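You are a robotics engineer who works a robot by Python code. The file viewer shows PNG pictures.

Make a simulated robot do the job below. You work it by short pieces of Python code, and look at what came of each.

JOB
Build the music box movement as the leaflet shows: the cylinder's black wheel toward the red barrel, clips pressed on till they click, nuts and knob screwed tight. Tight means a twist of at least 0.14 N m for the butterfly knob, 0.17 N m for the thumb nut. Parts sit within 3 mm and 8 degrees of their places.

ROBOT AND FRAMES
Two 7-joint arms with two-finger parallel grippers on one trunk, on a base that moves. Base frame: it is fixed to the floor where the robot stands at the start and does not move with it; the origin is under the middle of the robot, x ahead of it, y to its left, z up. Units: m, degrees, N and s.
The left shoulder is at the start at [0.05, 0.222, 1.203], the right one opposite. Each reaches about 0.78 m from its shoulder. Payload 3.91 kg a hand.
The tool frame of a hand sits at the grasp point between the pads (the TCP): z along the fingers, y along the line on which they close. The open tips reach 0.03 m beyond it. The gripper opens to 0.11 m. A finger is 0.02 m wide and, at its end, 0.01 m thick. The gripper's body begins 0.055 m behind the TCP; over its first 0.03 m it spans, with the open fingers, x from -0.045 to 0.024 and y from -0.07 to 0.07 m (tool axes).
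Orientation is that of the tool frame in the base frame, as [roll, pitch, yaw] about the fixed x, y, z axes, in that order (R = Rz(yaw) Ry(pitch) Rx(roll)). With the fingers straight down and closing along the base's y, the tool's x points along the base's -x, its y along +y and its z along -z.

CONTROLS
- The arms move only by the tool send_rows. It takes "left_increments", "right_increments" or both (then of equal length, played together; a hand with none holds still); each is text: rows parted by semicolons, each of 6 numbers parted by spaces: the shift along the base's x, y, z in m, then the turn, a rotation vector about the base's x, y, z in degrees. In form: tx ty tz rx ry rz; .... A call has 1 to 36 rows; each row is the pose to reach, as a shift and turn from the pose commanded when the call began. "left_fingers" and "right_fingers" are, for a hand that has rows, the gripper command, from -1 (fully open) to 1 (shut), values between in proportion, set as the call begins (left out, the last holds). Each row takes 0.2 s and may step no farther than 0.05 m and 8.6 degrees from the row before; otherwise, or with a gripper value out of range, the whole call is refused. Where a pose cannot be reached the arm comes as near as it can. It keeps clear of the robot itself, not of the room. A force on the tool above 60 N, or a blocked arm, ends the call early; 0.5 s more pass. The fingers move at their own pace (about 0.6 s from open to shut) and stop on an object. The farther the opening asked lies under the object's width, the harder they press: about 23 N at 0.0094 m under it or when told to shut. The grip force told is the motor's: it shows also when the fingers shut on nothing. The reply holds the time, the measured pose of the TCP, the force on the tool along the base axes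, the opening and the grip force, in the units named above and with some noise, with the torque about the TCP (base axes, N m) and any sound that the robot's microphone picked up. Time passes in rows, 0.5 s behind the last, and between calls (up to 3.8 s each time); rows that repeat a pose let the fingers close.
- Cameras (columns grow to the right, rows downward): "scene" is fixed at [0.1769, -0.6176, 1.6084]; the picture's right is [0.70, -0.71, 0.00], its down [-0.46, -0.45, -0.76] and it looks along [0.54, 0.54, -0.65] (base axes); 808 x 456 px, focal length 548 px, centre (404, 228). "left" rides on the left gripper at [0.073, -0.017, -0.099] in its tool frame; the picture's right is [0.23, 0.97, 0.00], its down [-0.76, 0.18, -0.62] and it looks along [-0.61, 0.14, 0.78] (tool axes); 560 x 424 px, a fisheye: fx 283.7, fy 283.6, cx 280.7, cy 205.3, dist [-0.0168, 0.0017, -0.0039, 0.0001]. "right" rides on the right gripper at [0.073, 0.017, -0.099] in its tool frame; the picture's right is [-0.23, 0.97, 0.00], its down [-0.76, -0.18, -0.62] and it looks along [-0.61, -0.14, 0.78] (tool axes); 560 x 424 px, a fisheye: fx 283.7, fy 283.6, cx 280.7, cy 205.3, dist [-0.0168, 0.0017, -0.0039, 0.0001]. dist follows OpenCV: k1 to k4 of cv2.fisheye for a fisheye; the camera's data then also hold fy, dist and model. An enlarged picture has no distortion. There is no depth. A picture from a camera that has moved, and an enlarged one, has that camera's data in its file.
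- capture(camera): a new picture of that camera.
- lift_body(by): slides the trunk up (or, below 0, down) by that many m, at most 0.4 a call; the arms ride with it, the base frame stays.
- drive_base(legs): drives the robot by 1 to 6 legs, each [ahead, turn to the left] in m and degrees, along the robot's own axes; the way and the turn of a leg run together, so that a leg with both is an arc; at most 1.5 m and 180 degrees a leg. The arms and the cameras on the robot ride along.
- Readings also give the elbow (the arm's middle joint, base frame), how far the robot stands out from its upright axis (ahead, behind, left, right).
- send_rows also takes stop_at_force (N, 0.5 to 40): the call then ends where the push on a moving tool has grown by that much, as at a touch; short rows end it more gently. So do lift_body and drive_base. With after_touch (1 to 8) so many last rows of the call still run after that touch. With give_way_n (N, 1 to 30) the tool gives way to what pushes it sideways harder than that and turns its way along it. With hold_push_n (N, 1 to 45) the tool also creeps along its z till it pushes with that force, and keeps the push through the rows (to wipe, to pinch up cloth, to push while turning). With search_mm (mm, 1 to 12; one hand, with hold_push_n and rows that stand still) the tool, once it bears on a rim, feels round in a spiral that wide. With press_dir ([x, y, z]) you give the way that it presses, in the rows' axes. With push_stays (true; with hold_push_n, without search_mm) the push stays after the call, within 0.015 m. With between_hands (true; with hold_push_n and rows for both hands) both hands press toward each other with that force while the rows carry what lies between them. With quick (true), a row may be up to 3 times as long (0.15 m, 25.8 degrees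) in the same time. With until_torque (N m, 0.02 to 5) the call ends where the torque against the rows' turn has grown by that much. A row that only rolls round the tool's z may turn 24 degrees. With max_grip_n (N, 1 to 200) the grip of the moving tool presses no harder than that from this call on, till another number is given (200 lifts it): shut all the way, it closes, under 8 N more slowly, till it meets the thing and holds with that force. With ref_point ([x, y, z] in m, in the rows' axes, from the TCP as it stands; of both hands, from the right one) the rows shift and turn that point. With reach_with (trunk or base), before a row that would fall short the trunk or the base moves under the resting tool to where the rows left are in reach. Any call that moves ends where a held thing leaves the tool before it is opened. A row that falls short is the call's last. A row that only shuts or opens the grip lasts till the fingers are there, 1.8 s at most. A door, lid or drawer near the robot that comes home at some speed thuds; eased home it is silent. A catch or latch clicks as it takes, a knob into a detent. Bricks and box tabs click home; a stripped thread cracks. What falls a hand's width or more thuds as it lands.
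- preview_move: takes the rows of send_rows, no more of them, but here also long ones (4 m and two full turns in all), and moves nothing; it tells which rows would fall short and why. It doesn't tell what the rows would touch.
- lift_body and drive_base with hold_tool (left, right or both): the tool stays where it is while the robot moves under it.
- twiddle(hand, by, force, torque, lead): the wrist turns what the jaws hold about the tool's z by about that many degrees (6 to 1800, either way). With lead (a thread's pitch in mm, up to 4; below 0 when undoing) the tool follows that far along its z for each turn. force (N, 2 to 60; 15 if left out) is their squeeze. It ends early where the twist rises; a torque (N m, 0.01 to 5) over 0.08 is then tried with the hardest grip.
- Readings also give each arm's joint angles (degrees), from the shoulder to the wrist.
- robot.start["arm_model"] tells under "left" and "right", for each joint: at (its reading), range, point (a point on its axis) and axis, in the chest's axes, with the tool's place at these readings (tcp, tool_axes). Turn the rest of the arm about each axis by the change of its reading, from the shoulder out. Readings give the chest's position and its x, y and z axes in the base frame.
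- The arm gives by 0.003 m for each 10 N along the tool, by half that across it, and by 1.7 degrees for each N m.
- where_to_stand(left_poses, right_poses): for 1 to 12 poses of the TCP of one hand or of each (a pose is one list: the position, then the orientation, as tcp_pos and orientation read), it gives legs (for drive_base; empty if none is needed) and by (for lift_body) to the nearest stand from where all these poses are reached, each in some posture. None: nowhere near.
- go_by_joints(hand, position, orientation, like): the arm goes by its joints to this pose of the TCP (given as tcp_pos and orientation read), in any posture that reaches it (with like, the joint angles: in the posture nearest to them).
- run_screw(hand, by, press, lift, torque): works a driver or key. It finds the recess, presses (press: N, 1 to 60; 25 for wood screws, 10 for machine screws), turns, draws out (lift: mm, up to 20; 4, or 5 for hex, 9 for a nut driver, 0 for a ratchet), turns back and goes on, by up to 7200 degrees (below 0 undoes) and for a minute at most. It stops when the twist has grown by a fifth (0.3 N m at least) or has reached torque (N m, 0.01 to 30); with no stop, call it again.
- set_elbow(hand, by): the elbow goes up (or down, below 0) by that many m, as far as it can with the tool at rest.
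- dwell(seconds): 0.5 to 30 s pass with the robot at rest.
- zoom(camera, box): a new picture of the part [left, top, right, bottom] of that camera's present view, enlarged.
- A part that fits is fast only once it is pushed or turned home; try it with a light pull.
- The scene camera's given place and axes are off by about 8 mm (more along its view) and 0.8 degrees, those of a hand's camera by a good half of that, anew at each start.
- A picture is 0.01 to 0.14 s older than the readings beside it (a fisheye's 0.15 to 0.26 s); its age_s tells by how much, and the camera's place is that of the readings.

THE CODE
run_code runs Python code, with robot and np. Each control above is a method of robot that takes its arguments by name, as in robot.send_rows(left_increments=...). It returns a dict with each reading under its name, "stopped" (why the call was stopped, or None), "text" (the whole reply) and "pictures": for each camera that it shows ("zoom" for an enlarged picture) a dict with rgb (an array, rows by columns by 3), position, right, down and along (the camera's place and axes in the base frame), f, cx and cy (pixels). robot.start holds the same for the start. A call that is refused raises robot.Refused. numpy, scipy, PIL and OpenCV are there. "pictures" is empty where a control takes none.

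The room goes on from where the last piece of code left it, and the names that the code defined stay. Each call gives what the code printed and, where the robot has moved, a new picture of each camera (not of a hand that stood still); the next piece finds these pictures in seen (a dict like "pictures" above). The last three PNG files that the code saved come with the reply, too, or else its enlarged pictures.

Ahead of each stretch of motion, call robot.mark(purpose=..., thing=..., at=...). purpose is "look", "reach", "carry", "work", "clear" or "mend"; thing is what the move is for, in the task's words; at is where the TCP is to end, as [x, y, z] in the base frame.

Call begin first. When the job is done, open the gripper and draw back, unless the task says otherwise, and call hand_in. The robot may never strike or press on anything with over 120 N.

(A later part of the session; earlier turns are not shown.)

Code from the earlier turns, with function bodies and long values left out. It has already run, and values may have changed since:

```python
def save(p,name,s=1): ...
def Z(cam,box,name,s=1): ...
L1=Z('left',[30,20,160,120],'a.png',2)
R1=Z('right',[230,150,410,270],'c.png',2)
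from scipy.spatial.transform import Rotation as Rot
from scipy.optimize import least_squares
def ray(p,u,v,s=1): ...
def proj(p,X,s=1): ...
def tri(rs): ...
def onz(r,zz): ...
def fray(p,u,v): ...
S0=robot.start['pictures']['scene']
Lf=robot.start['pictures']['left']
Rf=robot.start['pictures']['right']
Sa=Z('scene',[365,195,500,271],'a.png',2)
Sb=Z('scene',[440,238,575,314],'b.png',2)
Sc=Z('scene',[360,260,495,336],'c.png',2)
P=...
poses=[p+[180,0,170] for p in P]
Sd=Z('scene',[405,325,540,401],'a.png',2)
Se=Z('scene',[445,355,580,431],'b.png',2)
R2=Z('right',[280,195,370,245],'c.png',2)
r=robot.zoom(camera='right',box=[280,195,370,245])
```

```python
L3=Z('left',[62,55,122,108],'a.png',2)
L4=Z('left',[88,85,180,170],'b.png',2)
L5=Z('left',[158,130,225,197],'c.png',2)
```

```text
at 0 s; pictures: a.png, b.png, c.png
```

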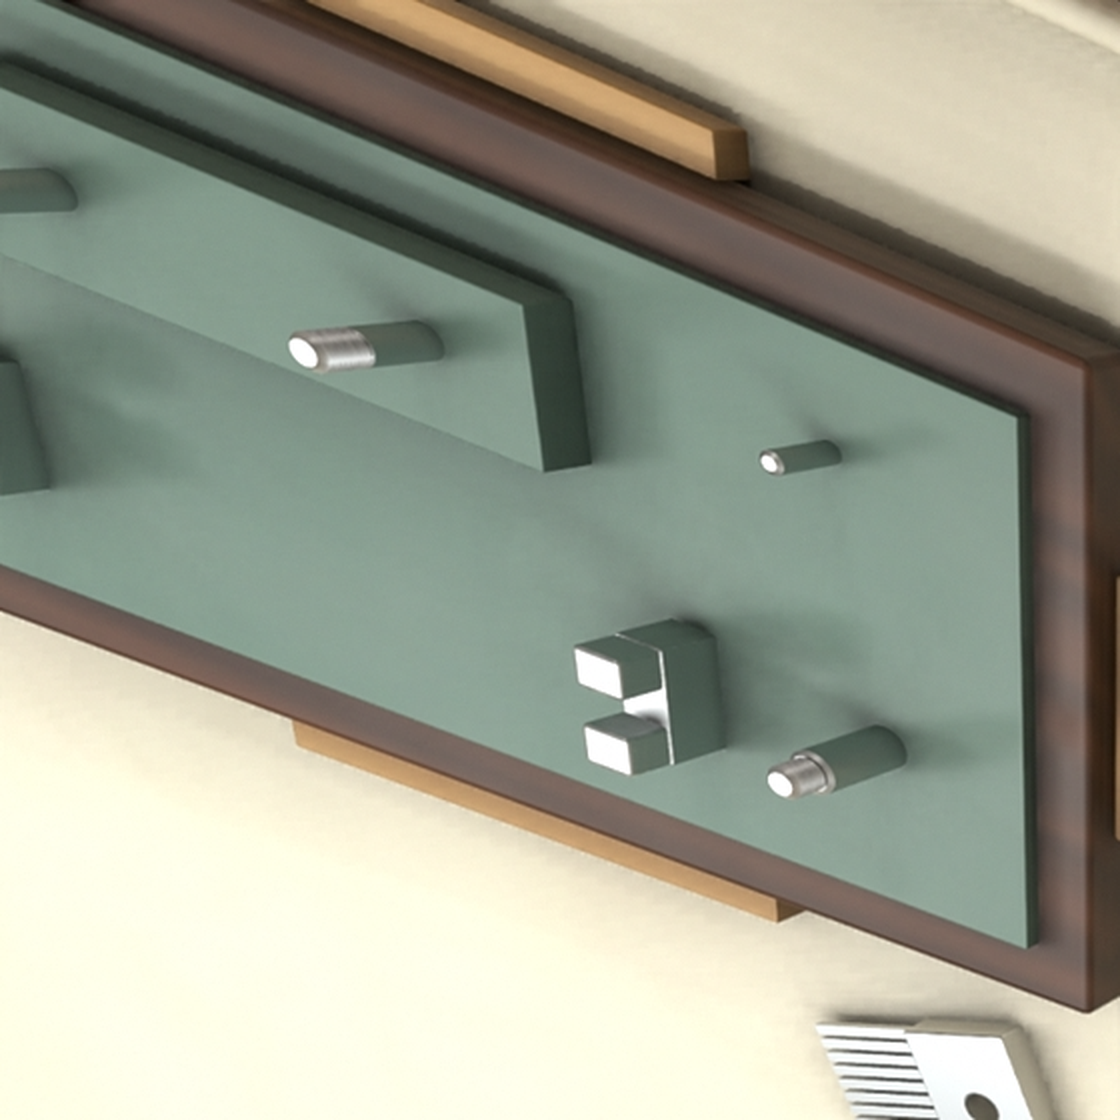

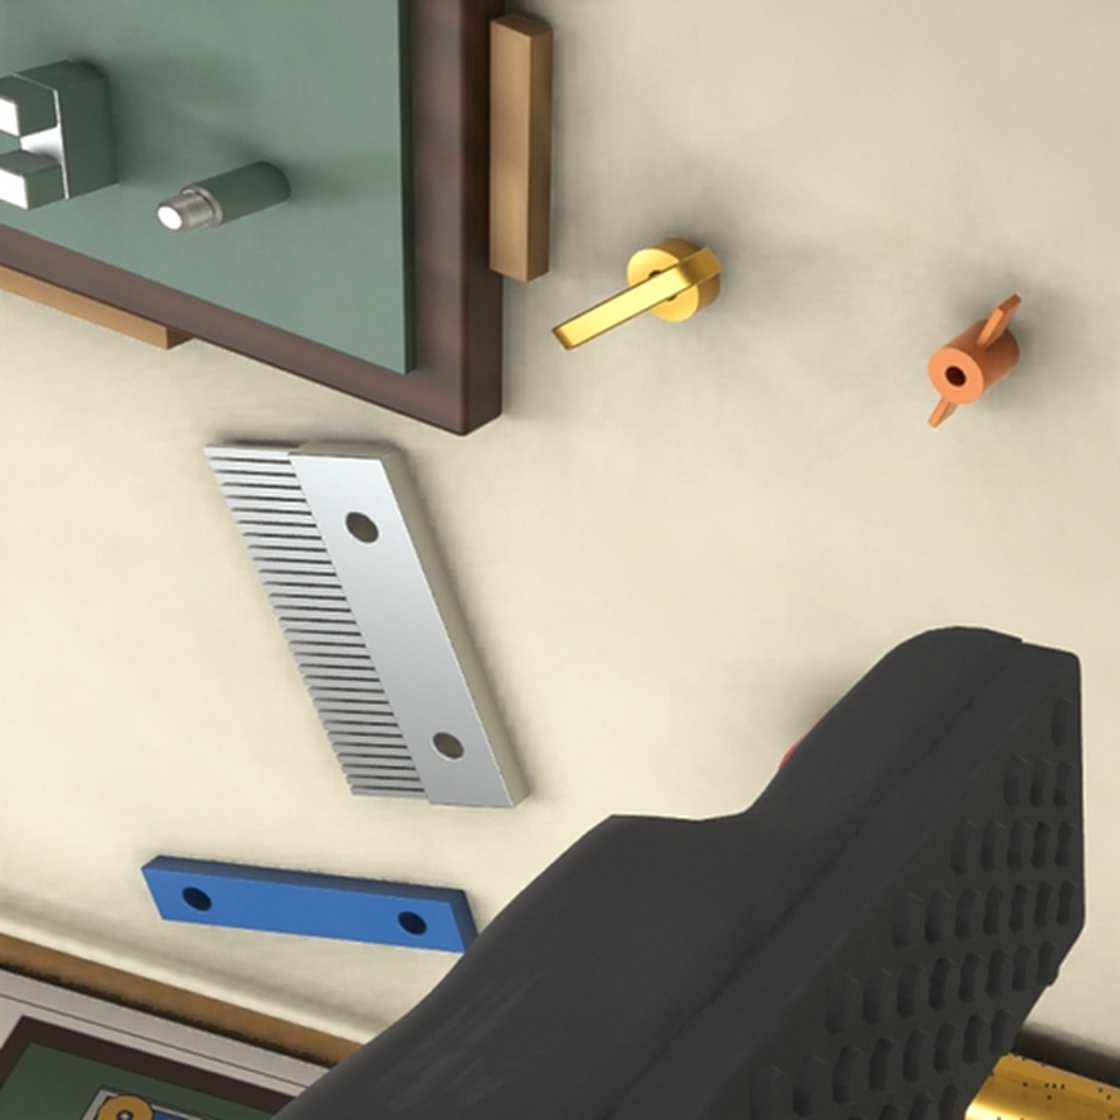

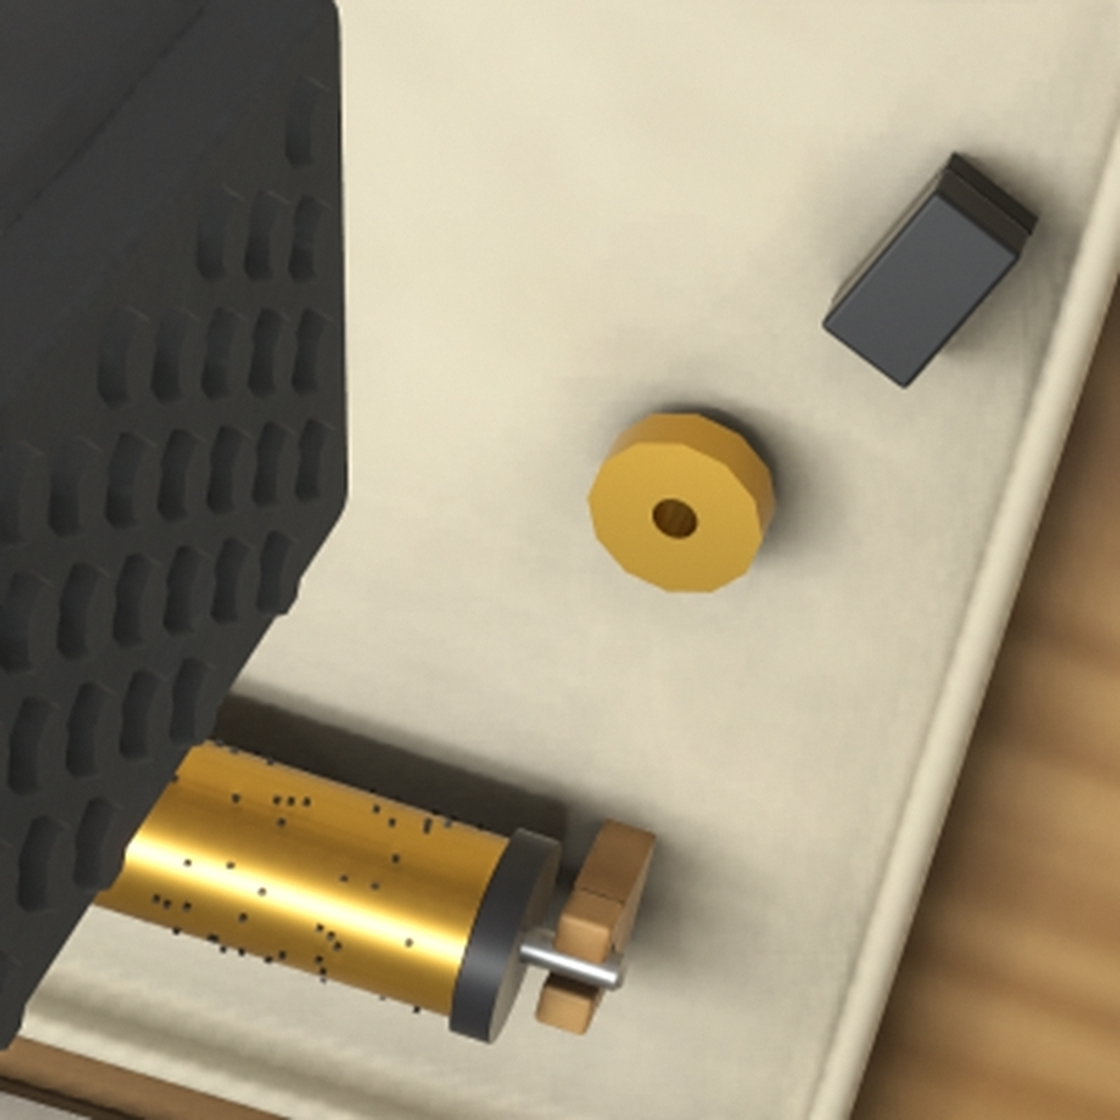

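```python
OBS=[]  # (cam, pic, name, u, v) in native px
def add(cam,p,d,s=2):
    for n,(u,v) in d.items(): OBS.append((cam,p,n,(u+.5)/s-.5,(v+.5)/s-.5))
add('scene',Sa,dict(nut1=(509,348),barrel=(857,624),fan=(221,892),c1a=(109,373),c1b=(266,347),c1c=(284,393),c1d=(125,420)))
add('scene',Sb,dict(nut2=(761,140),barA=(870,350),barB=(1187,509),combB=(544,467),combA=(366,687),plateBL=(37,696)))
add('scene',Sc,dict(fan=(281,114),arbor=(941,477),pin=(669,750),plateFL=(415,751),plateBL=(994,433),combA=(1323,423),combB=(1501,203),bLf=(1064,674),bLb=(1146,627)))
add('scene',Sd,dict(studL=(435,131),studR=(718,425),bRf=(1113,477),bRb=(1198,421),benchFL=(272,229),benchFR=(712,702),benchBR=(880,594),plateBR=(1460,623)))
add('scene',Se,dict(studR=(239,66),plateFR=(365,690),plateBR=(981,263),c2a=(1130,410),c2b=(1356,424),c2c=(1368,517),c2d=(1139,503)))
add('left',L1,dict(studR=(588,855),plateFR=(528,763)))
add('left',L3,dict(studL=(304,352),pin=(769,462),arbor=(781,783),plateFL=(1017,418),plateBL=(1028,948),bLf=(598,673),bLb=(608,749),benchFL=(523,305),benchBL=(543,472)))
add('left',L4,dict(fan=(956,375),combA=(362,527),combB=(448,745),barA=(412,923),barB=(197,898),arbor=(171,216)))
add('left',L5,dict(nut1=(675,518),c1a=(1018,258),c1b=(905,387),c1c=(824,325),c1d=(937,192)))
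add('right',R1,dict(plateFL=(892,469),plateFR=(174,505),plateBR=(206,756),bRf=(287,733)))
add('right',R2,dict(studR=(169,640),studL=(592,621),pin=(1009,462),benchFL=(694,408),benchFR=(37,440),benchBR=(49,589),benchBL=(680,561)))
CAL={c:np.zeros(6) for c in ('scene','left','right')}
def Rof(p):
    M=np.array([p['right'],p['down'],p['along']]).T
    U,_,V=np.linalg.svd(M);return U@V
def key(cam,p): return (cam,)+tuple(np.round(p['position'],4))+tuple(np.round(p['along'],4))
DP={}
def campose(cam,p,cal=None,dp=None):
    c=CAL[cam] if cal is None else cal
    if '_R' not in p: p['_R']=Rof(p)
    R=p['_R'];o=p['position']+R@c[:3];R=R@Rot.from_rotvec(c[3:]).as_matrix()
    if dp is None: dp=DP.get(key(cam,p))
    if dp is not None: o=o+dp[:3];R=Rot.from_rotvec(dp[3:]).as_matrix()@R
    return o,R
def cor(cam,p):
    o,R=campose(cam,p);q=dict(p);q.update(position=o,right=R[:,0],down=R[:,1],along=R[:,2]);return q
PT={}
SAMEZ=[['plateFL','plateFR','plateBL','plateBR'],['studL','studR'],['bLf','bLb','bRf','bRb'],['benchFL','benchFR','benchBR','benchBL'],['combA','combB'],['barA','barB'],['nut1','nut2'],['c1a','c1b','c1c','c1d','c2a','c2b','c2c','c2d']]
SP,SR=0.0005,np.radians(0.06)
def bundle(verbose=True):
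    from scipy.sparse import lil_matrix
    names=sorted({o[2] for o in OBS})
    for n in names:
        if n not in PT:
            o=[o for o in OBS if o[2]==n][0];PT[n]=onz(ray(cor(o[0],o[1]),o[3],o[4]),0.89)
    keys=sorted({key(o[0],o[1]) for o in OBS if o[0]!='scene'})
    cams=['scene','left','right'];ni={n:i for i,n in enumerate(names)}
    G={}
    for o in OBS: G.setdefault(key(o[0],o[1]),[]).append(o)
    GG=[(k,v[0][0],v[0][1],np.array([ni[o[2]] for o in v]),np.array([[(o[3]-o[1]['cx'])/o[1]['f'],(o[4]-o[1]['cy'])/o[1]['f']] for o in v]),np.array([o[1]['f'] for o in v])) for k,v in G.items()]
    x0=np.concatenate([CAL[c] for c in cams]+[DP.get(k,np.zeros(6)) for k in keys]+[PT[n] for n in names])
    nk=len(keys);P0=np.array([PT[n] for n in names])
    def res(x,det=False):
        C=x[:18].reshape(3,6);D=x[18:18+6*nk].reshape(nk,6);P=x[18+6*nk:].reshape(-1,3);out=[]
        for k,cam,p,idx,m,f in GG:
            o,R=campose(cam,p,C[cams.index(cam)],D[keys.index(k)] if cam!='scene' else np.zeros(6))
            q=(P[idx]-o)@R;e=(q[:,:2]/q[:,2:]-m)*f[:,None]
            sig=np.sqrt(0.5**2+(0.00008*f/q[:,2])**2)
            out.append((e/sig[:,None]).ravel())
            if det:
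                for i,ee,sg in zip(idx,e,sig):
                    if np.hypot(*ee)/sg>2.5: print('  big',cam,k[1:4],names[i],ee)
        if det: print('rms',np.sqrt(np.mean(np.concatenate(out)**2)))
        out.append(C[0]/np.array([.005,.005,.008,.008,.008,.008]))
        for i in (1,2): out.append(C[i]/np.array([.003,.003,.004,.005,.005,.005]))
        out.append((D/np.array([SP]*3+[SR]*3)).ravel())
        for g in SAMEZ:
            zz=P[[ni[n] for n in g if n in ni],2]
            if len(zz): out.append((zz-zz.mean())/0.0001)
        out.append((P-P0).ravel()/0.5)
        return np.concatenate(out)
    s=least_squares(res,x0,x_scale=0.001,loss='soft_l1',f_scale=3,max_nfev=30)
    x=s.x
    for i,c in enumerate(cams): CAL[c]=x[6*i:6*i+6]
    for i,k in enumerate(keys): DP[k]=x[18+6*i:24+6*i]
    for n,P in zip(names,x[18+6*nk:].reshape(-1,3)): PT[n]=P
    cov=np.linalg.pinv(s.jac.T@s.jac);sd=np.sqrt(np.diag(cov))
    res(x,True)
    for i,c in enumerate(cams): print(c,np.round(CAL[c]*1000,1),'+-',np.round(sd[6*i:6*i+6]*1000,1))
    if verbose:
        for k in keys: print(k[0],np.array(k[1:4]),np.round(DP[k]*1000,2))
        for i,n in enumerate(names): print(n,PT[n],np.round(sd[18+6*nk+3*i:][:3]*1000,1))
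bundle()
A=np.radians(-9.7);U=np.array([np.cos(A),np.sin(A),0]);V=np.array([-np.sin(A),np.cos(A),0])
def uv(X): return np.array([X@U,X@V,X[2]])
cS,cL,cR=cor('scene',S0),cor('left',Lf),cor('right',Rf)
X,e=tri([fray(cR,543.5,148.5),fray(cL,344,87)]);print('tabL',uv(X),e)
print('tabR',uv(onz(fray(cR,46,174),X[2])))
print('floor skirting R',uv(onz(fray(cR,162,0),0)),uv(onz(fray(cR,187,143),0)),'L',uv(onz(fray(cR,407,0),0)),uv(onz(fray(cR,399,115),0)))
for zz in (1.22,1.24,1.26,1.28): print(zz,uv(onz(ray(cS,380,0),zz)),uv(onz(ray(cS,808,210),zz)),uv(onz(fray(cL,0,281),zz)),uv(onz(fray(cL,35,301),zz)))
```

```text
big scene (np.float64(0.1769), np.float64(-0.6176), np.float64(1.6084)) c1a [ 1.2829 -1.5635]
  big scene (np.float64(0.1769), np.float64(-0.6176), np.float64(1.6084)) c1b [-0.2915 -1.7225]
  big scene (np.float64(0.1769), np.float64(-0.6176), np.float64(1.6084)) c1d [ 0.8922 -1.1239]
  big scene (np.float64(0.1769), np.float64(-0.6176), np.float64(1.6084)) plateBL [-0.0313  1.7857]
  big scene (np.float64(0.1769), np.float64(-0.6176), np.float64(1.6084)) arbor [-2.6165  2.9495]
  big scene (np.float64(0.1769), np.float64(-0.6176), np.float64(1.6084)) plateBL [0.2687 1.5857]
  big scene (np.float64(0.1769), np.float64(-0.6176), np.float64(1.6084)) bLb [-0.4763  1.7639]
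  big scene (np.float64(0.1769), np.float64(-0.6176), np.float64(1.6084)) plateFR [-0.4258 -2.4046]
  big left (np.float64(0.4738), np.float64(0.097), np.float64(1.4002)) studR [-2.5011 -0.4774]
  big left (np.float64(0.4738), np.float64(0.097), np.float64(1.4002)) plateFR [-7.8067 -5.2402]
  big left (np.float64(0.4738), np.float64(0.097), np.float64(1.4002)) pin [ 1.8686 -1.2656]
  big left (np.float64(0.4738), np.float64(0.097), np.float64(1.4002)) arbor [5.7396 1.7369]
  big left (np.float64(0.4738), np.float64(0.097), np.float64(1.4002)) plateFL [ 4.075  -3.8073]
  big left (np.float64(0.4738), np.float64(0.097), np.float64(1.4002)) plateBL [5.0755 1.5752]
  big left (np.float64(0.4738), np.float64(0.097), np.float64(1.4002)) bLb [0.8576 1.6116]
  big left (np.float64(0.4738), np.float64(0.097), np.float64(1.4002)) benchFL [ 0.9552 -2.7379]
  big left (np.float64(0.4738), np.float64(0.097), np.float64(1.4002)) benchBL [ 1.6049 -0.0049]
  big left (np.float64(0.4738), np.float64(0.097), np.float64(1.4002)) fan [ 0.7798 -2.1844]
  big left (np.float64(0.4738), np.float64(0.097), np.float64(1.4002)) combB [1.3626 1.598 ]
  big left (np.float64(0.4738), np.float64(0.097), np.float64(1.4002)) barB [-3.5777  0.3716]
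  big left (np.float64(0.4738), np.float64(0.097), np.float64(1.4002)) arbor [5.2784 1.8843]
  big left (np.float64(0.4738), np.float64(0.097), np.float64(1.4002)) c1a [ 0.3934 -1.9903]
  big right (np.float64(0.2752), np.float64(-0.2893), np.float64(1.2584)) plateFL [0.0721 1.7936]
  big right (np.float64(0.2752), np.float64(-0.2893), np.float64(1.2584)) plateFR [-1.1036  1.0232]
  big right (np.float64(0.2752), np.float64(-0.2893), np.float64(1.2584)) studR [ 1.7114 -0.738 ]
  big right (np.float64(0.2752), np.float64(-0.2893), np.float64(1.2584)) studL [ 1.2561 -1.124 ]
  big right (np.float64(0.2752), np.float64(-0.2893), np.float64(1.2584)) pin [-0.6196  1.5309]
rms 2.94250720957171
scene [ 9.5  7.8  4.7  6.4 -9.1  4.5] +- [4.4 4.  6.3 3.6 4.3 3.3]
left [  1.5  -4.2  19.8 -12.1  -8.3  -1.2] +- [2.8 3.  5.2 4.9 4.7 3.3]
right [ 9.6  6.7  8.6 -3.3  2.2  3.4] +- [3.6 3.  4.3 3.7 3.9 3.1]
left [0.4738 0.097  1.4002] [-0.52  1.14 -4.25 -3.28 -7.28 -0.79]
right [ 0.2752 -0.2893  1.2584] [ 1.05  0.08 -0.2   0.62 -1.13 -1.33]
arbor [ 0.6661 -0.2178  0.9153] [5.1 3.3 6.3]
bLb [ 0.6696 -0.2538  0.91  ] [5.2 3.4 6.3]
bLf [ 0.6555 -0.2512  0.91  ] [5.1 3.4 6.3]
bRb [ 0.6498 -0.3695  0.9099] [5.1 4.  6.3]
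bRf [ 0.6354 -0.367   0.9099] [5.  4.  6.3]
barA [ 0.8583 -0.2365  0.8723] [7.  3.7 6.8]
barB [ 0.8637 -0.2926  0.8723] [7.1 3.9 6.8]
barrel [ 0.786  -0.1067  0.8892] [282.9 243.2 332.9]
benchBL [ 0.6273 -0.2618  0.8938] [4.9 3.4 6.4]
benchBR [ 0.6112 -0.3507  0.8937] [4.8 3.9 6.4]
benchFL [ 0.5997 -0.2564  0.8937] [4.7 3.4 6.4]
benchFR [ 0.5837 -0.346   0.8937] [4.6 3.8 6.4]
c1a [0.7498 0.0322 0.8843] [6.  3.5 6.8]
c1b [0.7731 0.0185 0.8842] [6.2 3.5 6.8]
c1c [0.7663 0.0072 0.8842] [6.2 3.4 6.8]
c1d [0.7429 0.021  0.8843] [5.9 3.4 6.8]
c2a [ 0.6602 -0.4288  0.8843] [5.4 4.4 6.8]
c2b [ 0.6782 -0.4502  0.8843] [5.6 4.6 6.8]
c2c [ 0.6678 -0.4585  0.8843] [5.5 4.7 6.8]
c2d [ 0.6497 -0.4372  0.8843] [5.3 4.5 6.8]
combA [ 0.7468 -0.2253  0.8716] [5.9 3.5 6.7]
combB [ 0.8019 -0.2159  0.8718] [6.4 3.5 6.7]
fan [ 0.6709 -0.0783  0.8898] [5.2 3.1 6.5]
nut1 [ 0.8017 -0.0118  0.8836] [6.5 3.4 6.8]
nut2 [ 0.8757 -0.201   0.8837] [7.3 3.5 6.8]
pin [ 0.614  -0.216   0.9006] [4.8 3.3 6.3]
plateBL [ 0.7022 -0.1984  0.8828] [5.5 3.3 6.5]
plateBR [ 0.6664 -0.4023  0.8825] [5.3 4.3 6.5]
plateFL [ 0.6002 -0.1801  0.8825] [4.7 3.2 6.5]
plateFR [ 0.5641 -0.3839  0.8822] [4.5 4.1 6.5]
studL [ 0.6096 -0.2754  0.9212] [4.8 3.5 6.2]
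studR [ 0.5998 -0.3314  0.9211] [4.7 3.7 6.2]
tabL [0.5379 0.3413 0.8582] [0.0087, 0.0087]
tabR [ 0.5304 -0.7463  0.8582]
floor skirting R [ 0.177  -0.7232  0.    ] [ 0.9035 -0.7337  0.    ] L [0.2353 0.3324 0.    ] [0.8095 0.3298 0.    ]
1.22 [0.9524 0.4434 1.22  ] [ 0.9282 -0.4533  1.22  ] [ 0.9926 -0.2224  1.22  ] [ 0.9865 -0.1131  1.22  ]
1.24 [0.9173 0.3892 1.24  ] [ 0.8943 -0.4603  1.24  ] [ 0.9249 -0.1713  1.24  ] [ 0.9195 -0.0758  1.24  ]
1.26 [0.8821 0.3349 1.26  ] [ 0.8604 -0.4672  1.26  ] [ 0.8571 -0.1202  1.26  ] [ 0.8526 -0.0385  1.26  ]
1.28 [0.8469 0.2807 1.28  ] [ 0.8266 -0.4742  1.28  ] [ 0.7894 -0.069   1.28  ] [ 0.7856 -0.0012  1.28  ]
at 0 s; pictures: none, as the robot has not moved
```

```python
NC=11
CAL={c:np.zeros(NC) for c in ('scene','left','right')}; DP={}
def campose(cam,p,cal=None,dp=None):
    c=CAL[cam] if cal is None else cal
    if '_R' not in p: p['_R']=Rof(p)
    R=p['_R'];o=p['position']+R@c[:3];R=R@Rot.from_rotvec(c[3:6]).as_matrix()
    if dp is None: dp=DP.get(key(cam,p))
    if dp is not None: o=o+dp[:3];R=Rot.from_rotvec(dp[3:]).as_matrix()@R
    return o,R
def fixm(m,c):
    m=m*np.array([1+c[6],1+c[6]+c[10]])+c[7:9]
    return m*(1+c[9]*np.sum(m*m,-1,keepdims=True))
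PRI=[.01,.01,.01,1e-6,1e-6]
def bundle(verbose=True,thr=2.5):
    names=sorted({o[2] for o in OBS})
    for n in names:
        if n not in PT:
            o=[o for o in OBS if o[2]==n][0];PT[n]=onz(ray(cor(o[0],o[1]),o[3],o[4]),0.89)
    keys=sorted({key(o[0],o[1]) for o in OBS if o[0]!='scene'})
    cams=['scene','left','right'];ni={n:i for i,n in enumerate(names)}
    G={}
    for o in OBS: G.setdefault(key(o[0],o[1]),[]).append(o)
    GG=[(k,v[0][0],v[0][1],np.array([ni[o[2]] for o in v]),np.array([[(o[3]-o[1]['cx'])/o[1]['f'],(o[4]-o[1]['cy'])/o[1]['f']] for o in v]),np.array([o[1]['f'] for o in v])) for k,v in G.items()]
    x0=np.concatenate([CAL[c] for c in cams]+[DP.get(k,np.zeros(6)) for k in keys]+[PT[n] for n in names])
    nk=len(keys);P0=np.array([PT[n] for n in names]);n0=3*NC
    def res(x,det=False):
        C=x[:n0].reshape(3,NC);D=x[n0:n0+6*nk].reshape(nk,6);P=x[n0+6*nk:].reshape(-1,3);out=[]
        for k,cam,p,idx,m,f in GG:
            c=C[cams.index(cam)]
            o,R=campose(cam,p,c,D[keys.index(k)] if cam!='scene' else np.zeros(6))
            q=(P[idx]-o)@R;e=(q[:,:2]/q[:,2:]-fixm(m,c))*f[:,None]
            sig=np.sqrt(0.5**2+(0.00008*f/q[:,2])**2)
            out.append((e/sig[:,None]).ravel())
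            if det:
                for i,ee,sg in zip(idx,e,sig):
                    if np.hypot(*ee)/sg>thr: print('  big',cam,np.array(k[1:4]),names[i],np.round(ee,1))
        if det: print('rms',np.sqrt(np.mean(np.concatenate(out)**2)))
        out.append(C[0]/np.array([.005,.005,.008,.008,.008,.008]+PRI))
        for i in (1,2): out.append(C[i]/np.array([.003,.003,.004,.005,.005,.005]+PRI))
        out.append((D/np.array([SP]*3+[SR]*3)).ravel())
        for g in SAMEZ:
            zz=P[[ni[n] for n in g if n in ni],2]
            if len(zz): out.append((zz-zz.mean())/0.0001)
        out.append((P-P0).ravel()/0.5)
        return np.concatenate(out)
    s=least_squares(res,x0,x_scale=0.001,max_nfev=30)
    x=s.x
    for i,c in enumerate(cams): CAL[c]=x[NC*i:NC*i+NC]
    for i,k in enumerate(keys): DP[k]=x[n0+6*i:n0+6+6*i]
    for n,P in zip(names,x[n0+6*nk:].reshape(-1,3)): PT[n]=P
    cov=np.linalg.pinv(s.jac.T@s.jac);sd=np.sqrt(np.diag(cov))
    res(x,True)
    for i,c in enumerate(cams): print(c,np.round(CAL[c]*1000,1),'+-',np.round(sd[NC*i:NC*i+NC]*1000,1))
    if verbose:
        for k in keys: print(k[0],np.array(k[1:4]),np.round(DP[k]*1000,2))
        for i,n in enumerate(names): print(n,PT[n],np.round(sd[n0+6*nk+3*i:][:3]*1000,1))
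for PRI in ([.01,1e-6,1e-6,1e-6,1e-6],[.01,.01,.01,1e-6,1e-6],[.01,.01,.01,.01,.01]):
    print(PRI);bundle(False,3.5)
for p in (L3,L4,L5,R2,Sa): print(p['f'],p['cx'],p['cy'],p['position'])
```

```text
[0.01, 1e-06, 1e-06, 1e-06, 1e-06]
rms 0.4410333241643317
scene [-1.  10.   3.   0.3 -3.1 -1.4  3.  -0.   0.  -0.  -0. ] +- [3.3 3.1 6.  2.7 3.7 2.8 7.1 0.  0.  0.  0. ]
left [ 2.1 -0.8 -1.4  3.9 -5.1 -2.8 -1.4  0.  -0.   0.  -0. ] +- [2.7 2.5 3.3 3.3 3.3 2.9 6.3 0.  0.  0.  0. ]
right [ 0.1  4.4 -0.3 -1.2 -0.3  1.9 -4.7 -0.   0.   0.  -0. ] +- [2.5 2.3 3.4 3.3 3.6 2.8 7.7 0.  0.  0.  0. ]
[0.01, 0.01, 0.01, 1e-06, 1e-06]
rms 0.4329632904289125
scene [-0.2  9.1  2.2  3.  -2.3 -0.   1.1 -2.7  5.1 -0.   0. ] +- [3.5 3.2 6.3 6.2 6.1 3.4 7.7 6.  6.1 0.  0. ]
left [ 1.8 -0.8 -1.6  2.2 -5.7 -2.7  0.2 -1.  -6.6  0.  -0. ] +- [2.7 2.6 3.4 4.  3.4 3.1 6.9 7.4 6.8 0.  0. ]
right [ 0.5  3.9 -0.2  0.6  0.4  1.4 -4.7 -2.4  0.6  0.  -0. ] +- [2.5 2.4 3.5 4.5 4.3 2.9 7.9 6.5 6.  0.  0. ]
[0.01, 0.01, 0.01, 0.01, 0.01]
rms 0.4193757979782764
scene [ 0.2  9.2  1.   2.8 -1.6  1.  -1.1 -5.1  3.2 -2.2  1.7] +- [3.7 3.4 6.4 6.2 6.1 3.4 8.1 6.5 6.7 9.6 5.7]
left [ 1.6 -1.  -0.8  0.1 -1.5 -1.4  3.7 -3.2 -7.2  3.7 -0.6] +- [2.7 2.6 3.4 4.3 4.3 3.7 7.3 8.3 7.2 2.4 5.6]
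right [ 0.8  3.9 -1.1  0.5  0.3  2.4 -2.2 -0.7  0.2  1.7 -2.5] +- [2.5 2.4 3.5 4.6 4.4 3.  8.3 6.9 6.8 9.5 5.4]
1136.4 1313.2 962.2 [0.4738 0.097  1.4002]
1083.2 964.8 652.2 [0.4738 0.097  1.4002]
2018.9 961.7 605.0 [0.4738 0.097  1.4002]
1691.9 3.8 188.3 [ 0.2752 -0.2893  1.2584]
3280.6 233.4 198.1 [ 0.1769 -0.6176  1.6084]
at 0 s; pictures: none, as the robot has not moved
```

```python
PRI=[1e-6]*5;bundle(True)
cS,cL,cR=cor('scene',S0),cor('left',Lf),cor('right',Rf)
X,e=tri([fray(cR,543.5,148.5),fray(cL,344,87)]);print('tabL',uv(X),e)
print('tabR',uv(onz(fray(cR,46,174),X[2])))
print('floor skirting R',uv(onz(fray(cR,162,0),0)),uv(onz(fray(cR,187,143),0)),'L',uv(onz(fray(cR,407,0),0)),uv(onz(fray(cR,399,115),0)))
AM=robot.start['arm_model']
def fk(h,q):
    m=AM[h];R=np.eye(3);t=np.zeros(3);pts=[]
    for i in range(7):
        p=np.array(m['point'][i]);a=np.array(m['axis'][i]);pts.append(R@p+t)
        Ri=Rot.from_rotvec(a/np.linalg.norm(a)*np.radians(q[i]-m['at'][i])).as_matrix()
        t=t+R@(p-Ri@p);R=R@Ri
    return R@np.array(m['tcp'])+t,R@np.array(m['tool_axes']).T,pts
def Rz(a): return Rot.from_euler('z',a,degrees=True).as_matrix()
def Rt(psi): return Rz(psi)@np.diag([-1,1,-1.])
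def sols(h,X,psi,base,head,zc,flip=True):
    Xc=Rz(-head)@(np.array(X)-np.array([base[0],base[1],zc]));Rc=Rt(psi-head);rg=np.array(AM[h]['range']);out=[]
    sh=np.array(AM[h]['point'][1]);W=Xc+[0,0,.19];d=W-sh;D=np.linalg.norm(d);d/=D
    up=np.array([0,0,1.])-d*d[2];up/=np.linalg.norm(up);side=np.cross(up,d)*(1 if h=='left' else -1)
    q=np.array([20,90,-30,90,110,-80,0.])
    for sw in (20,40,60,80,100,120):
        e=np.cos(np.radians(sw))*up+np.sin(np.radians(sw))*side
        def f(q):
            p,R,pts=fk(h,q);el=pts[3]-sh;el=el-d*(el@d);el/=np.linalg.norm(el)
            return np.r_[(p-Xc)*5,Rot.from_matrix(R@Rc.T).as_rotvec(),(el-e)*.3]
        s=least_squares(f,np.clip(q,rg[:,0]+1,rg[:,1]-1),bounds=(rg[:,0],rg[:,1]),x_scale=30)
        if s.cost<1e-6:
            q=s.x;out.append((sw,np.round(q),uv(Rz(head)@fk(h,q)[2][3]+[base[0],base[1],zc]).round(2)))
    return out
base=0.22*U-0.175*V;head=np.degrees(np.arctan2(base[1],base[0]));print(base,head,np.linalg.norm(base))
for n,X,psi in [('cyl',[0.87,-0.08,0.91],-100),('nut2',[.875,-.2,.9],-50),('clip2',[.66,-.445,.9],-140),('studR',[.59,-.335,.94],-10),('pin',[.61,-.22,.92],-100),('fan',[.66,-.08,.9],-120)]:
    print(n)
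    for s in sols('left',X,psi,base,head,1.2): print('  ',*s)
```

```text
rms 0.4475245184677142
scene [-1.6  9.4  1.  -0.  -3.8 -1.1  0.  -0.   0.  -0.  -0. ] +- [3.3 3.  5.  2.5 3.6 2.8 0.  0.  0.  0.  0. ]
left [ 2.  -1.  -1.7  5.2 -5.4 -2.7 -0.   0.  -0.   0.  -0. ] +- [2.6 2.5 2.9 2.7 3.2 2.9 0.  0.  0.  0.  0. ]
right [ 0.3  4.5  0.5 -0.7 -0.2  1.8 -0.  -0.   0.   0.  -0. ] +- [2.4 2.3 2.8 3.2 3.4 2.7 0.  0.  0.  0.  0. ]
left [0.4738 0.097  1.4002] [-0.05  0.05  0.   -0.3   0.16 -0.05]
right [ 0.2752 -0.2893  1.2584] [ 0.1  -0.02  0.07  0.04 -0.04 -0.07]
arbor [ 0.6483 -0.2271  0.9261] [3.6 2.5 4.4]
bLb [ 0.6515 -0.262   0.9206] [3.6 2.6 4.5]
bLf [ 0.6374 -0.2596  0.9206] [3.5 2.6 4.5]
bRb [ 0.632  -0.3757  0.9206] [3.6 3.1 4.5]
bRf [ 0.6177 -0.3732  0.9206] [3.5 3.1 4.5]
barA [ 0.842  -0.243   0.8778] [5.1 2.9 4.9]
barB [ 0.8475 -0.2984  0.8778] [5.2 3.1 4.9]
barrel [ 0.7787 -0.1068  0.8829] [283.3 239.7 335.1]
benchBL [ 0.6086 -0.2702  0.9057] [3.4 2.6 4.6]
benchBR [ 0.5933 -0.3577  0.9056] [3.4 3.  4.6]
benchFL [ 0.5814 -0.2654  0.9056] [3.2 2.6 4.6]
benchFR [ 0.5664 -0.353   0.9057] [3.2 2.9 4.6]
c1a [0.7376 0.0276 0.8819] [4.4 2.9 5.1]
c1b [0.7611 0.0137 0.8819] [4.6 2.8 5.1]
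c1c [0.7542 0.0021 0.882 ] [4.6 2.8 5.1]
c1d [0.7305 0.0161 0.882 ] [4.4 2.8 5.1]
c2a [ 0.6517 -0.4304  0.8819] [4.  3.4 5.1]
c2b [ 0.6699 -0.4518  0.8819] [4.2 3.6 5.1]
c2c [ 0.6596 -0.4601  0.8819] [4.1 3.6 5.1]
c2d [ 0.6412 -0.4388  0.8819] [4.  3.5 5.1]
combA [ 0.7297 -0.2329  0.8788] [4.2 2.7 4.9]
combB [ 0.7845 -0.2231  0.8788] [4.7 2.7 4.9]
fan [ 0.6557 -0.0863  0.8937] [3.7 2.4 4.8]
nut1 [ 0.7894 -0.017   0.8826] [4.8 2.8 5. ]
nut2 [ 0.8648 -0.204   0.8826] [5.5 2.8 5. ]
pin [ 0.5961 -0.2253  0.9111] [3.3 2.5 4.5]
plateBL [ 0.6839 -0.2073  0.8925] [3.9 2.5 4.7]
plateBR [ 0.6493 -0.4078  0.8926] [3.8 3.3 4.7]
plateFL [ 0.5825 -0.19    0.8926] [3.2 2.4 4.7]
plateFR [ 0.5479 -0.3901  0.8925] [3.2 3.1 4.7]
studL [ 0.5911 -0.284   0.9332] [3.3 2.6 4.4]
studR [ 0.5816 -0.3388  0.9332] [3.2 2.8 4.4]
tabL [0.5244 0.3406 0.8546] [0.0026, 0.0026]
tabR [ 0.526  -0.7694  0.8546]
floor skirting R [ 0.1636 -0.7397  0.    ] [ 0.8932 -0.7486  0.    ] L [0.2215 0.3205 0.    ] [0.7966 0.3175 0.    ]
[ 0.1874 -0.2096  0.    ] -48.20065372034543 0.28111385593741195
cyl
   20 [-48. 124. -15.  73. 151. -44. -85.] [0.66 0.08 1.29]
   40 [-45. 113.  -2.  73. 127. -52. -73.] [0.64 0.12 1.27]
   60 [-51. 101.  20.  73. 108. -63. -66.] [0.63 0.16 1.23]
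   120 [ 10.  63.   7.  73.  59. -98. -70.] [0.6  0.15 1.07]
nut2
   60 [ 101.   64. -132.   67.  109.  -63.   -5.] [0.67 0.08 1.21]
   80 [ 76.  68. -92.  67.  91. -74.  -3.] [0.66 0.1  1.17]
   100 [ 50.  65. -51.  67.  75. -85.  -5.] [0.65 0.1  1.12]
   120 [ 37.  56. -23.  67.  58. -95.  -9.] [0.64 0.08 1.07]
clip2
   40 [ 110.   22. -147.   86.  121.  -46.  -50.] [ 0.67 -0.12  1.28]
   60 [ 100.   32. -127.   86.  102.  -59.  -44.] [ 0.69 -0.08  1.23]
   80 [  85.   38. -104.   86.   87.  -73.  -43.] [ 0.69 -0.05  1.17]
   100 [ 68.  38. -78.  86.  73. -87. -45.] [ 0.68 -0.04  1.11]
   120 [ 53.  33. -55.  86.  58. -99. -51.] [ 0.66 -0.05  1.05]
studR
   60 [ 117.   47. -138.  122.   92.  -58.  104.] [0.68 0.01 1.28]
   80 [  94.   57. -109.  122.   83.  -75.  104.] [0.69 0.04 1.2 ]
   100 [ 62.  57. -72. 122.  74. -93. 100.] [0.67 0.06 1.12]
   120 [  38.   48.  -43.  122.   64. -109.   94.] [0.64 0.04 1.04]
pin
   80 [  92.   83. -114.  133.   75.  -74.    1.] [0.62 0.16 1.19]
   100 [  6.  73. -20. 133.  68. -92.  -5.] [0.6  0.17 1.11]
   120 [  -3.   55.   -4.  133.   59. -108.  -13.] [0.56 0.15 1.03]
fan
   20 [-20. 129. -41. 127.  95. -19. -46.] [0.61 0.11 1.36]
   40 [  3. 117. -52. 127.  86. -37. -46.] [0.57 0.18 1.32]
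   60 [ 45. 109. -81. 127.  80. -55. -49.] [0.53 0.23 1.26]
   80 [  95.  113. -118.  127.   73.  -72.  -54.] [0.5  0.25 1.18]
   100 [ 125.  124. -136.  127.   66.  -89.  -60.] [0.46 0.24 1.1 ]
   120 [ 143.  137. -140.  127.   57. -105.  -69.] [0.44 0.2  1.02]
at 0 s; pictures: none, as the robot has not moved
```

```python
F1=Z('left',[100,110,200,210],'a.png',2)
F2=Z('left',[350,160,450,260],'b.png',2)
F3=Z('scene',[160,0,295,76],'c.png',2)
```

```text
at 0 s; pictures: a.png, b.png, c.png
```

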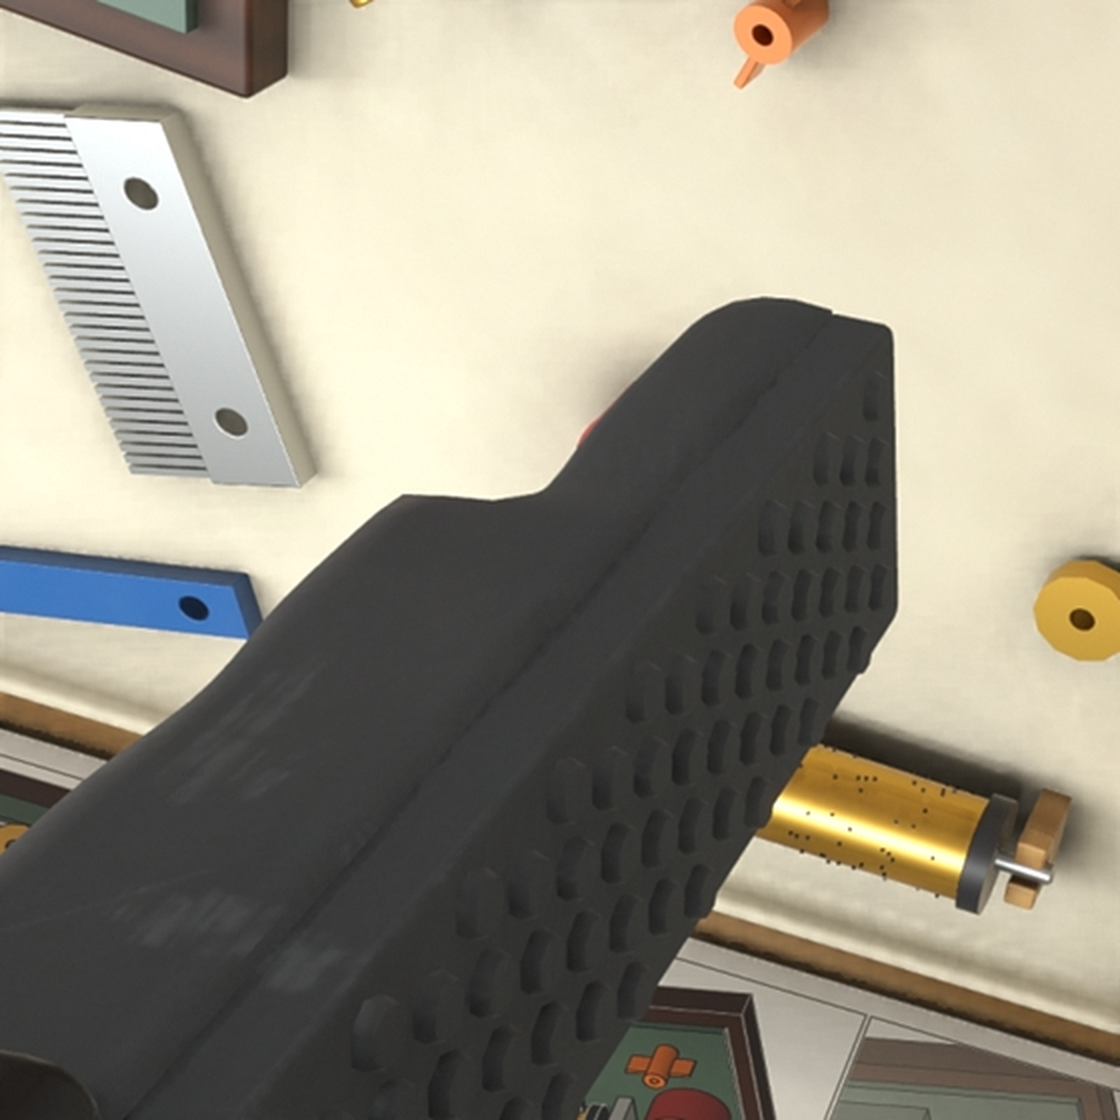

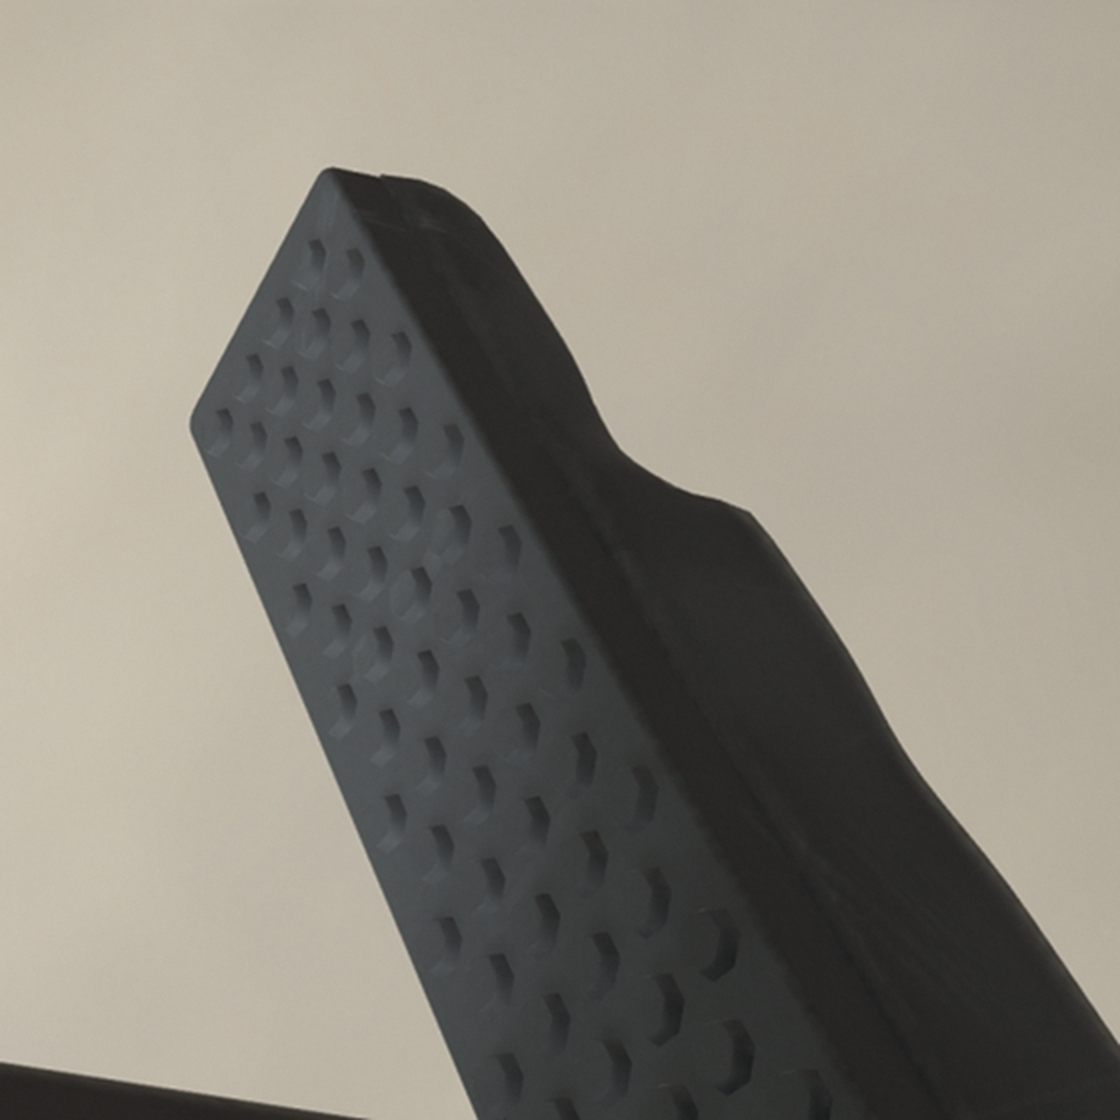

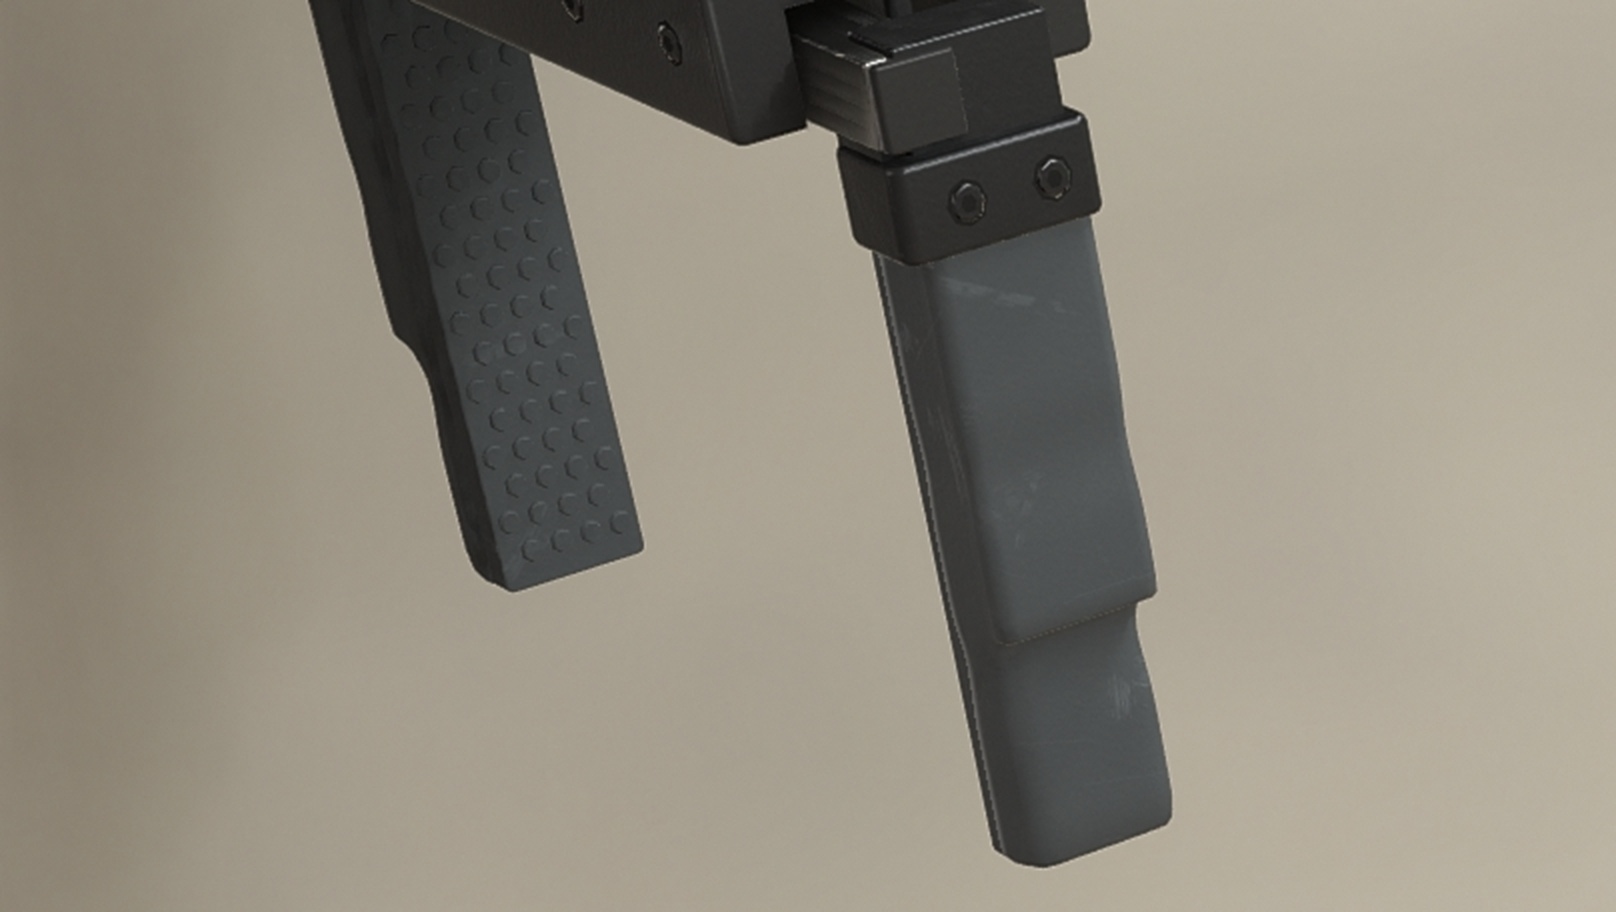

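```python
st=robot.start
def Rrpy(o): return Rot.from_euler('xyz',o,degrees=True).as_matrix()
T0=np.array(st['left_tcp_pos']);R0=np.array(AM['left']['tool_axes']).T
print(R0.T@(F1['position']-T0));RM=R0.T@Rof(F1);print(RM)
R0r=np.array(AM['right']['tool_axes']).T
print(R0r.T@(R1['position']-st['right_tcp_pos']));print(R0r.T@Rof(R1))
FO=[(F1,(891,324),1,-1),(F1,(897,610),-1,-1),(F2,(325,165),1,1),(F2,(188,422),-1,1)]
for p,px,sx,sy in FO:
    for q in (p,cor('left',p)):
        o,d=ray(q,*px,2);o=R0.T@(o-T0);d=R0.T@d
        print(sx,sy,o+d*(0.03-o[2])/d[2],end='   ')
    print()
for px in ((511,593),(645,550)):
    o,d=ray(cor('scene',F3),*px,2);o=R0.T@(o-T0);d=R0.T@d;print(o+d*(0.055-o[1])/d[1])
# preview of the left arm's way to the cylinder, put into the present frame
def toNow(X): return Rz(-head)@(np.array(X)-base)
X=toNow([0.84,-0.07,1.02]);print(X)
d=X-T0
for psi in (-100,80):
    print(robot.preview_move(left_increments=f"-0.06 0 -0.1 0 0 0;{d[0]} {d[1]} {d[2]} 0 0 {psi-head}")['text'])
```

```text
[ 0.0731 -0.0174 -0.098 ]
[[ 0.2264 -0.7615 -0.6073]
 [ 0.974   0.1771  0.141 ]
 [ 0.0002 -0.6235  0.7818]]
[ 0.0745  0.0183 -0.0986]
[[-0.2289 -0.7616 -0.6063]
 [ 0.9734 -0.1795 -0.1421]
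 [-0.0006 -0.6227  0.7825]]
1 -1 [ 0.0115 -0.0565  0.03  ]   1 -1 [ 0.014  -0.0561  0.03  ]   
-1 -1 [-0.0076 -0.0564  0.03  ]   -1 -1 [-0.0052 -0.056   0.03  ]   
1 1 [0.0116 0.0542 0.03  ]   1 1 [0.0143 0.0548 0.03  ]   
-1 1 [-0.0077  0.0543  0.03  ]   -1 1 [-0.0049  0.0548  0.03  ]   
[0.0141 0.055  0.0317]
[-0.005   0.055   0.0316]
[0.331  0.5795 1.02  ]
every row is in reach
every row is in reach
at 0 s; pictures: scene
```

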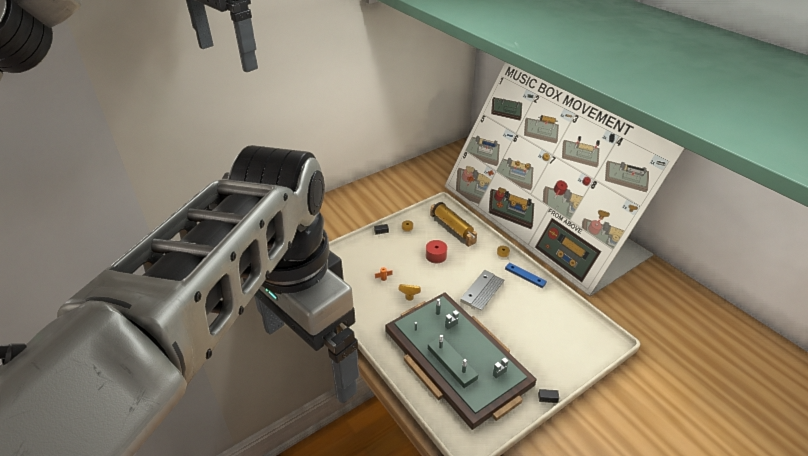

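```python
robot.mark(purpose='reach',thing='cylinder',at=[0.637,-0.541,1.302])
r=robot.drive_base(legs=[[0,-48.0],[0.281,0]])
print(r['text']);LAST=r
```

```text
time_s: 4.4
left_tcp_pos: [0.6369, -0.5339, 1.3008]
left_orientation: [-180.0, 0.1, 132.2]
left_contact_force: [0.1, 0.9, -0.3]
left_torque: [0.04, 0.03, 0.01]
left_width: 0.1099
left_grasp_force: 0.1
left_joint angles: [123.1, -1.8, -108.2, 18.9, 119.1, -115.1, 22.0]
left_elbow: [0.53, -0.2998, 1.3598]
right_tcp_pos: [0.1917, -0.6699, 1.1587]
right_orientation: [180.0, 0.1, 132.4]
right_contact_force: [0.6, 0.3, 0.2]
right_torque: [0.03, 0.02, 0.0]
right_width: 0.11
right_grasp_force: 0.1
right_joint angles: [-9.6, 129.0, 19.9, 116.1, -52.2, 79.7, -147.2]
right_elbow: [-0.0783, -0.5806, 1.3879]
trunk travel left (down, up): [-0.445, 0.038]
robot x, y, heading: [0.1861, -0.2043, -47.9]
stands out: [0.592, 0.293, 0.293, 0.524]
chest position: [0.1865, -0.2051, 1.2029]
chest axes: [[0.6718, -0.7408, -0.0005], [0.7408, 0.6718, 0.0], [0.0003, -0.0004, 1.0]]
at 4 s; pictures: scene, right, left
```

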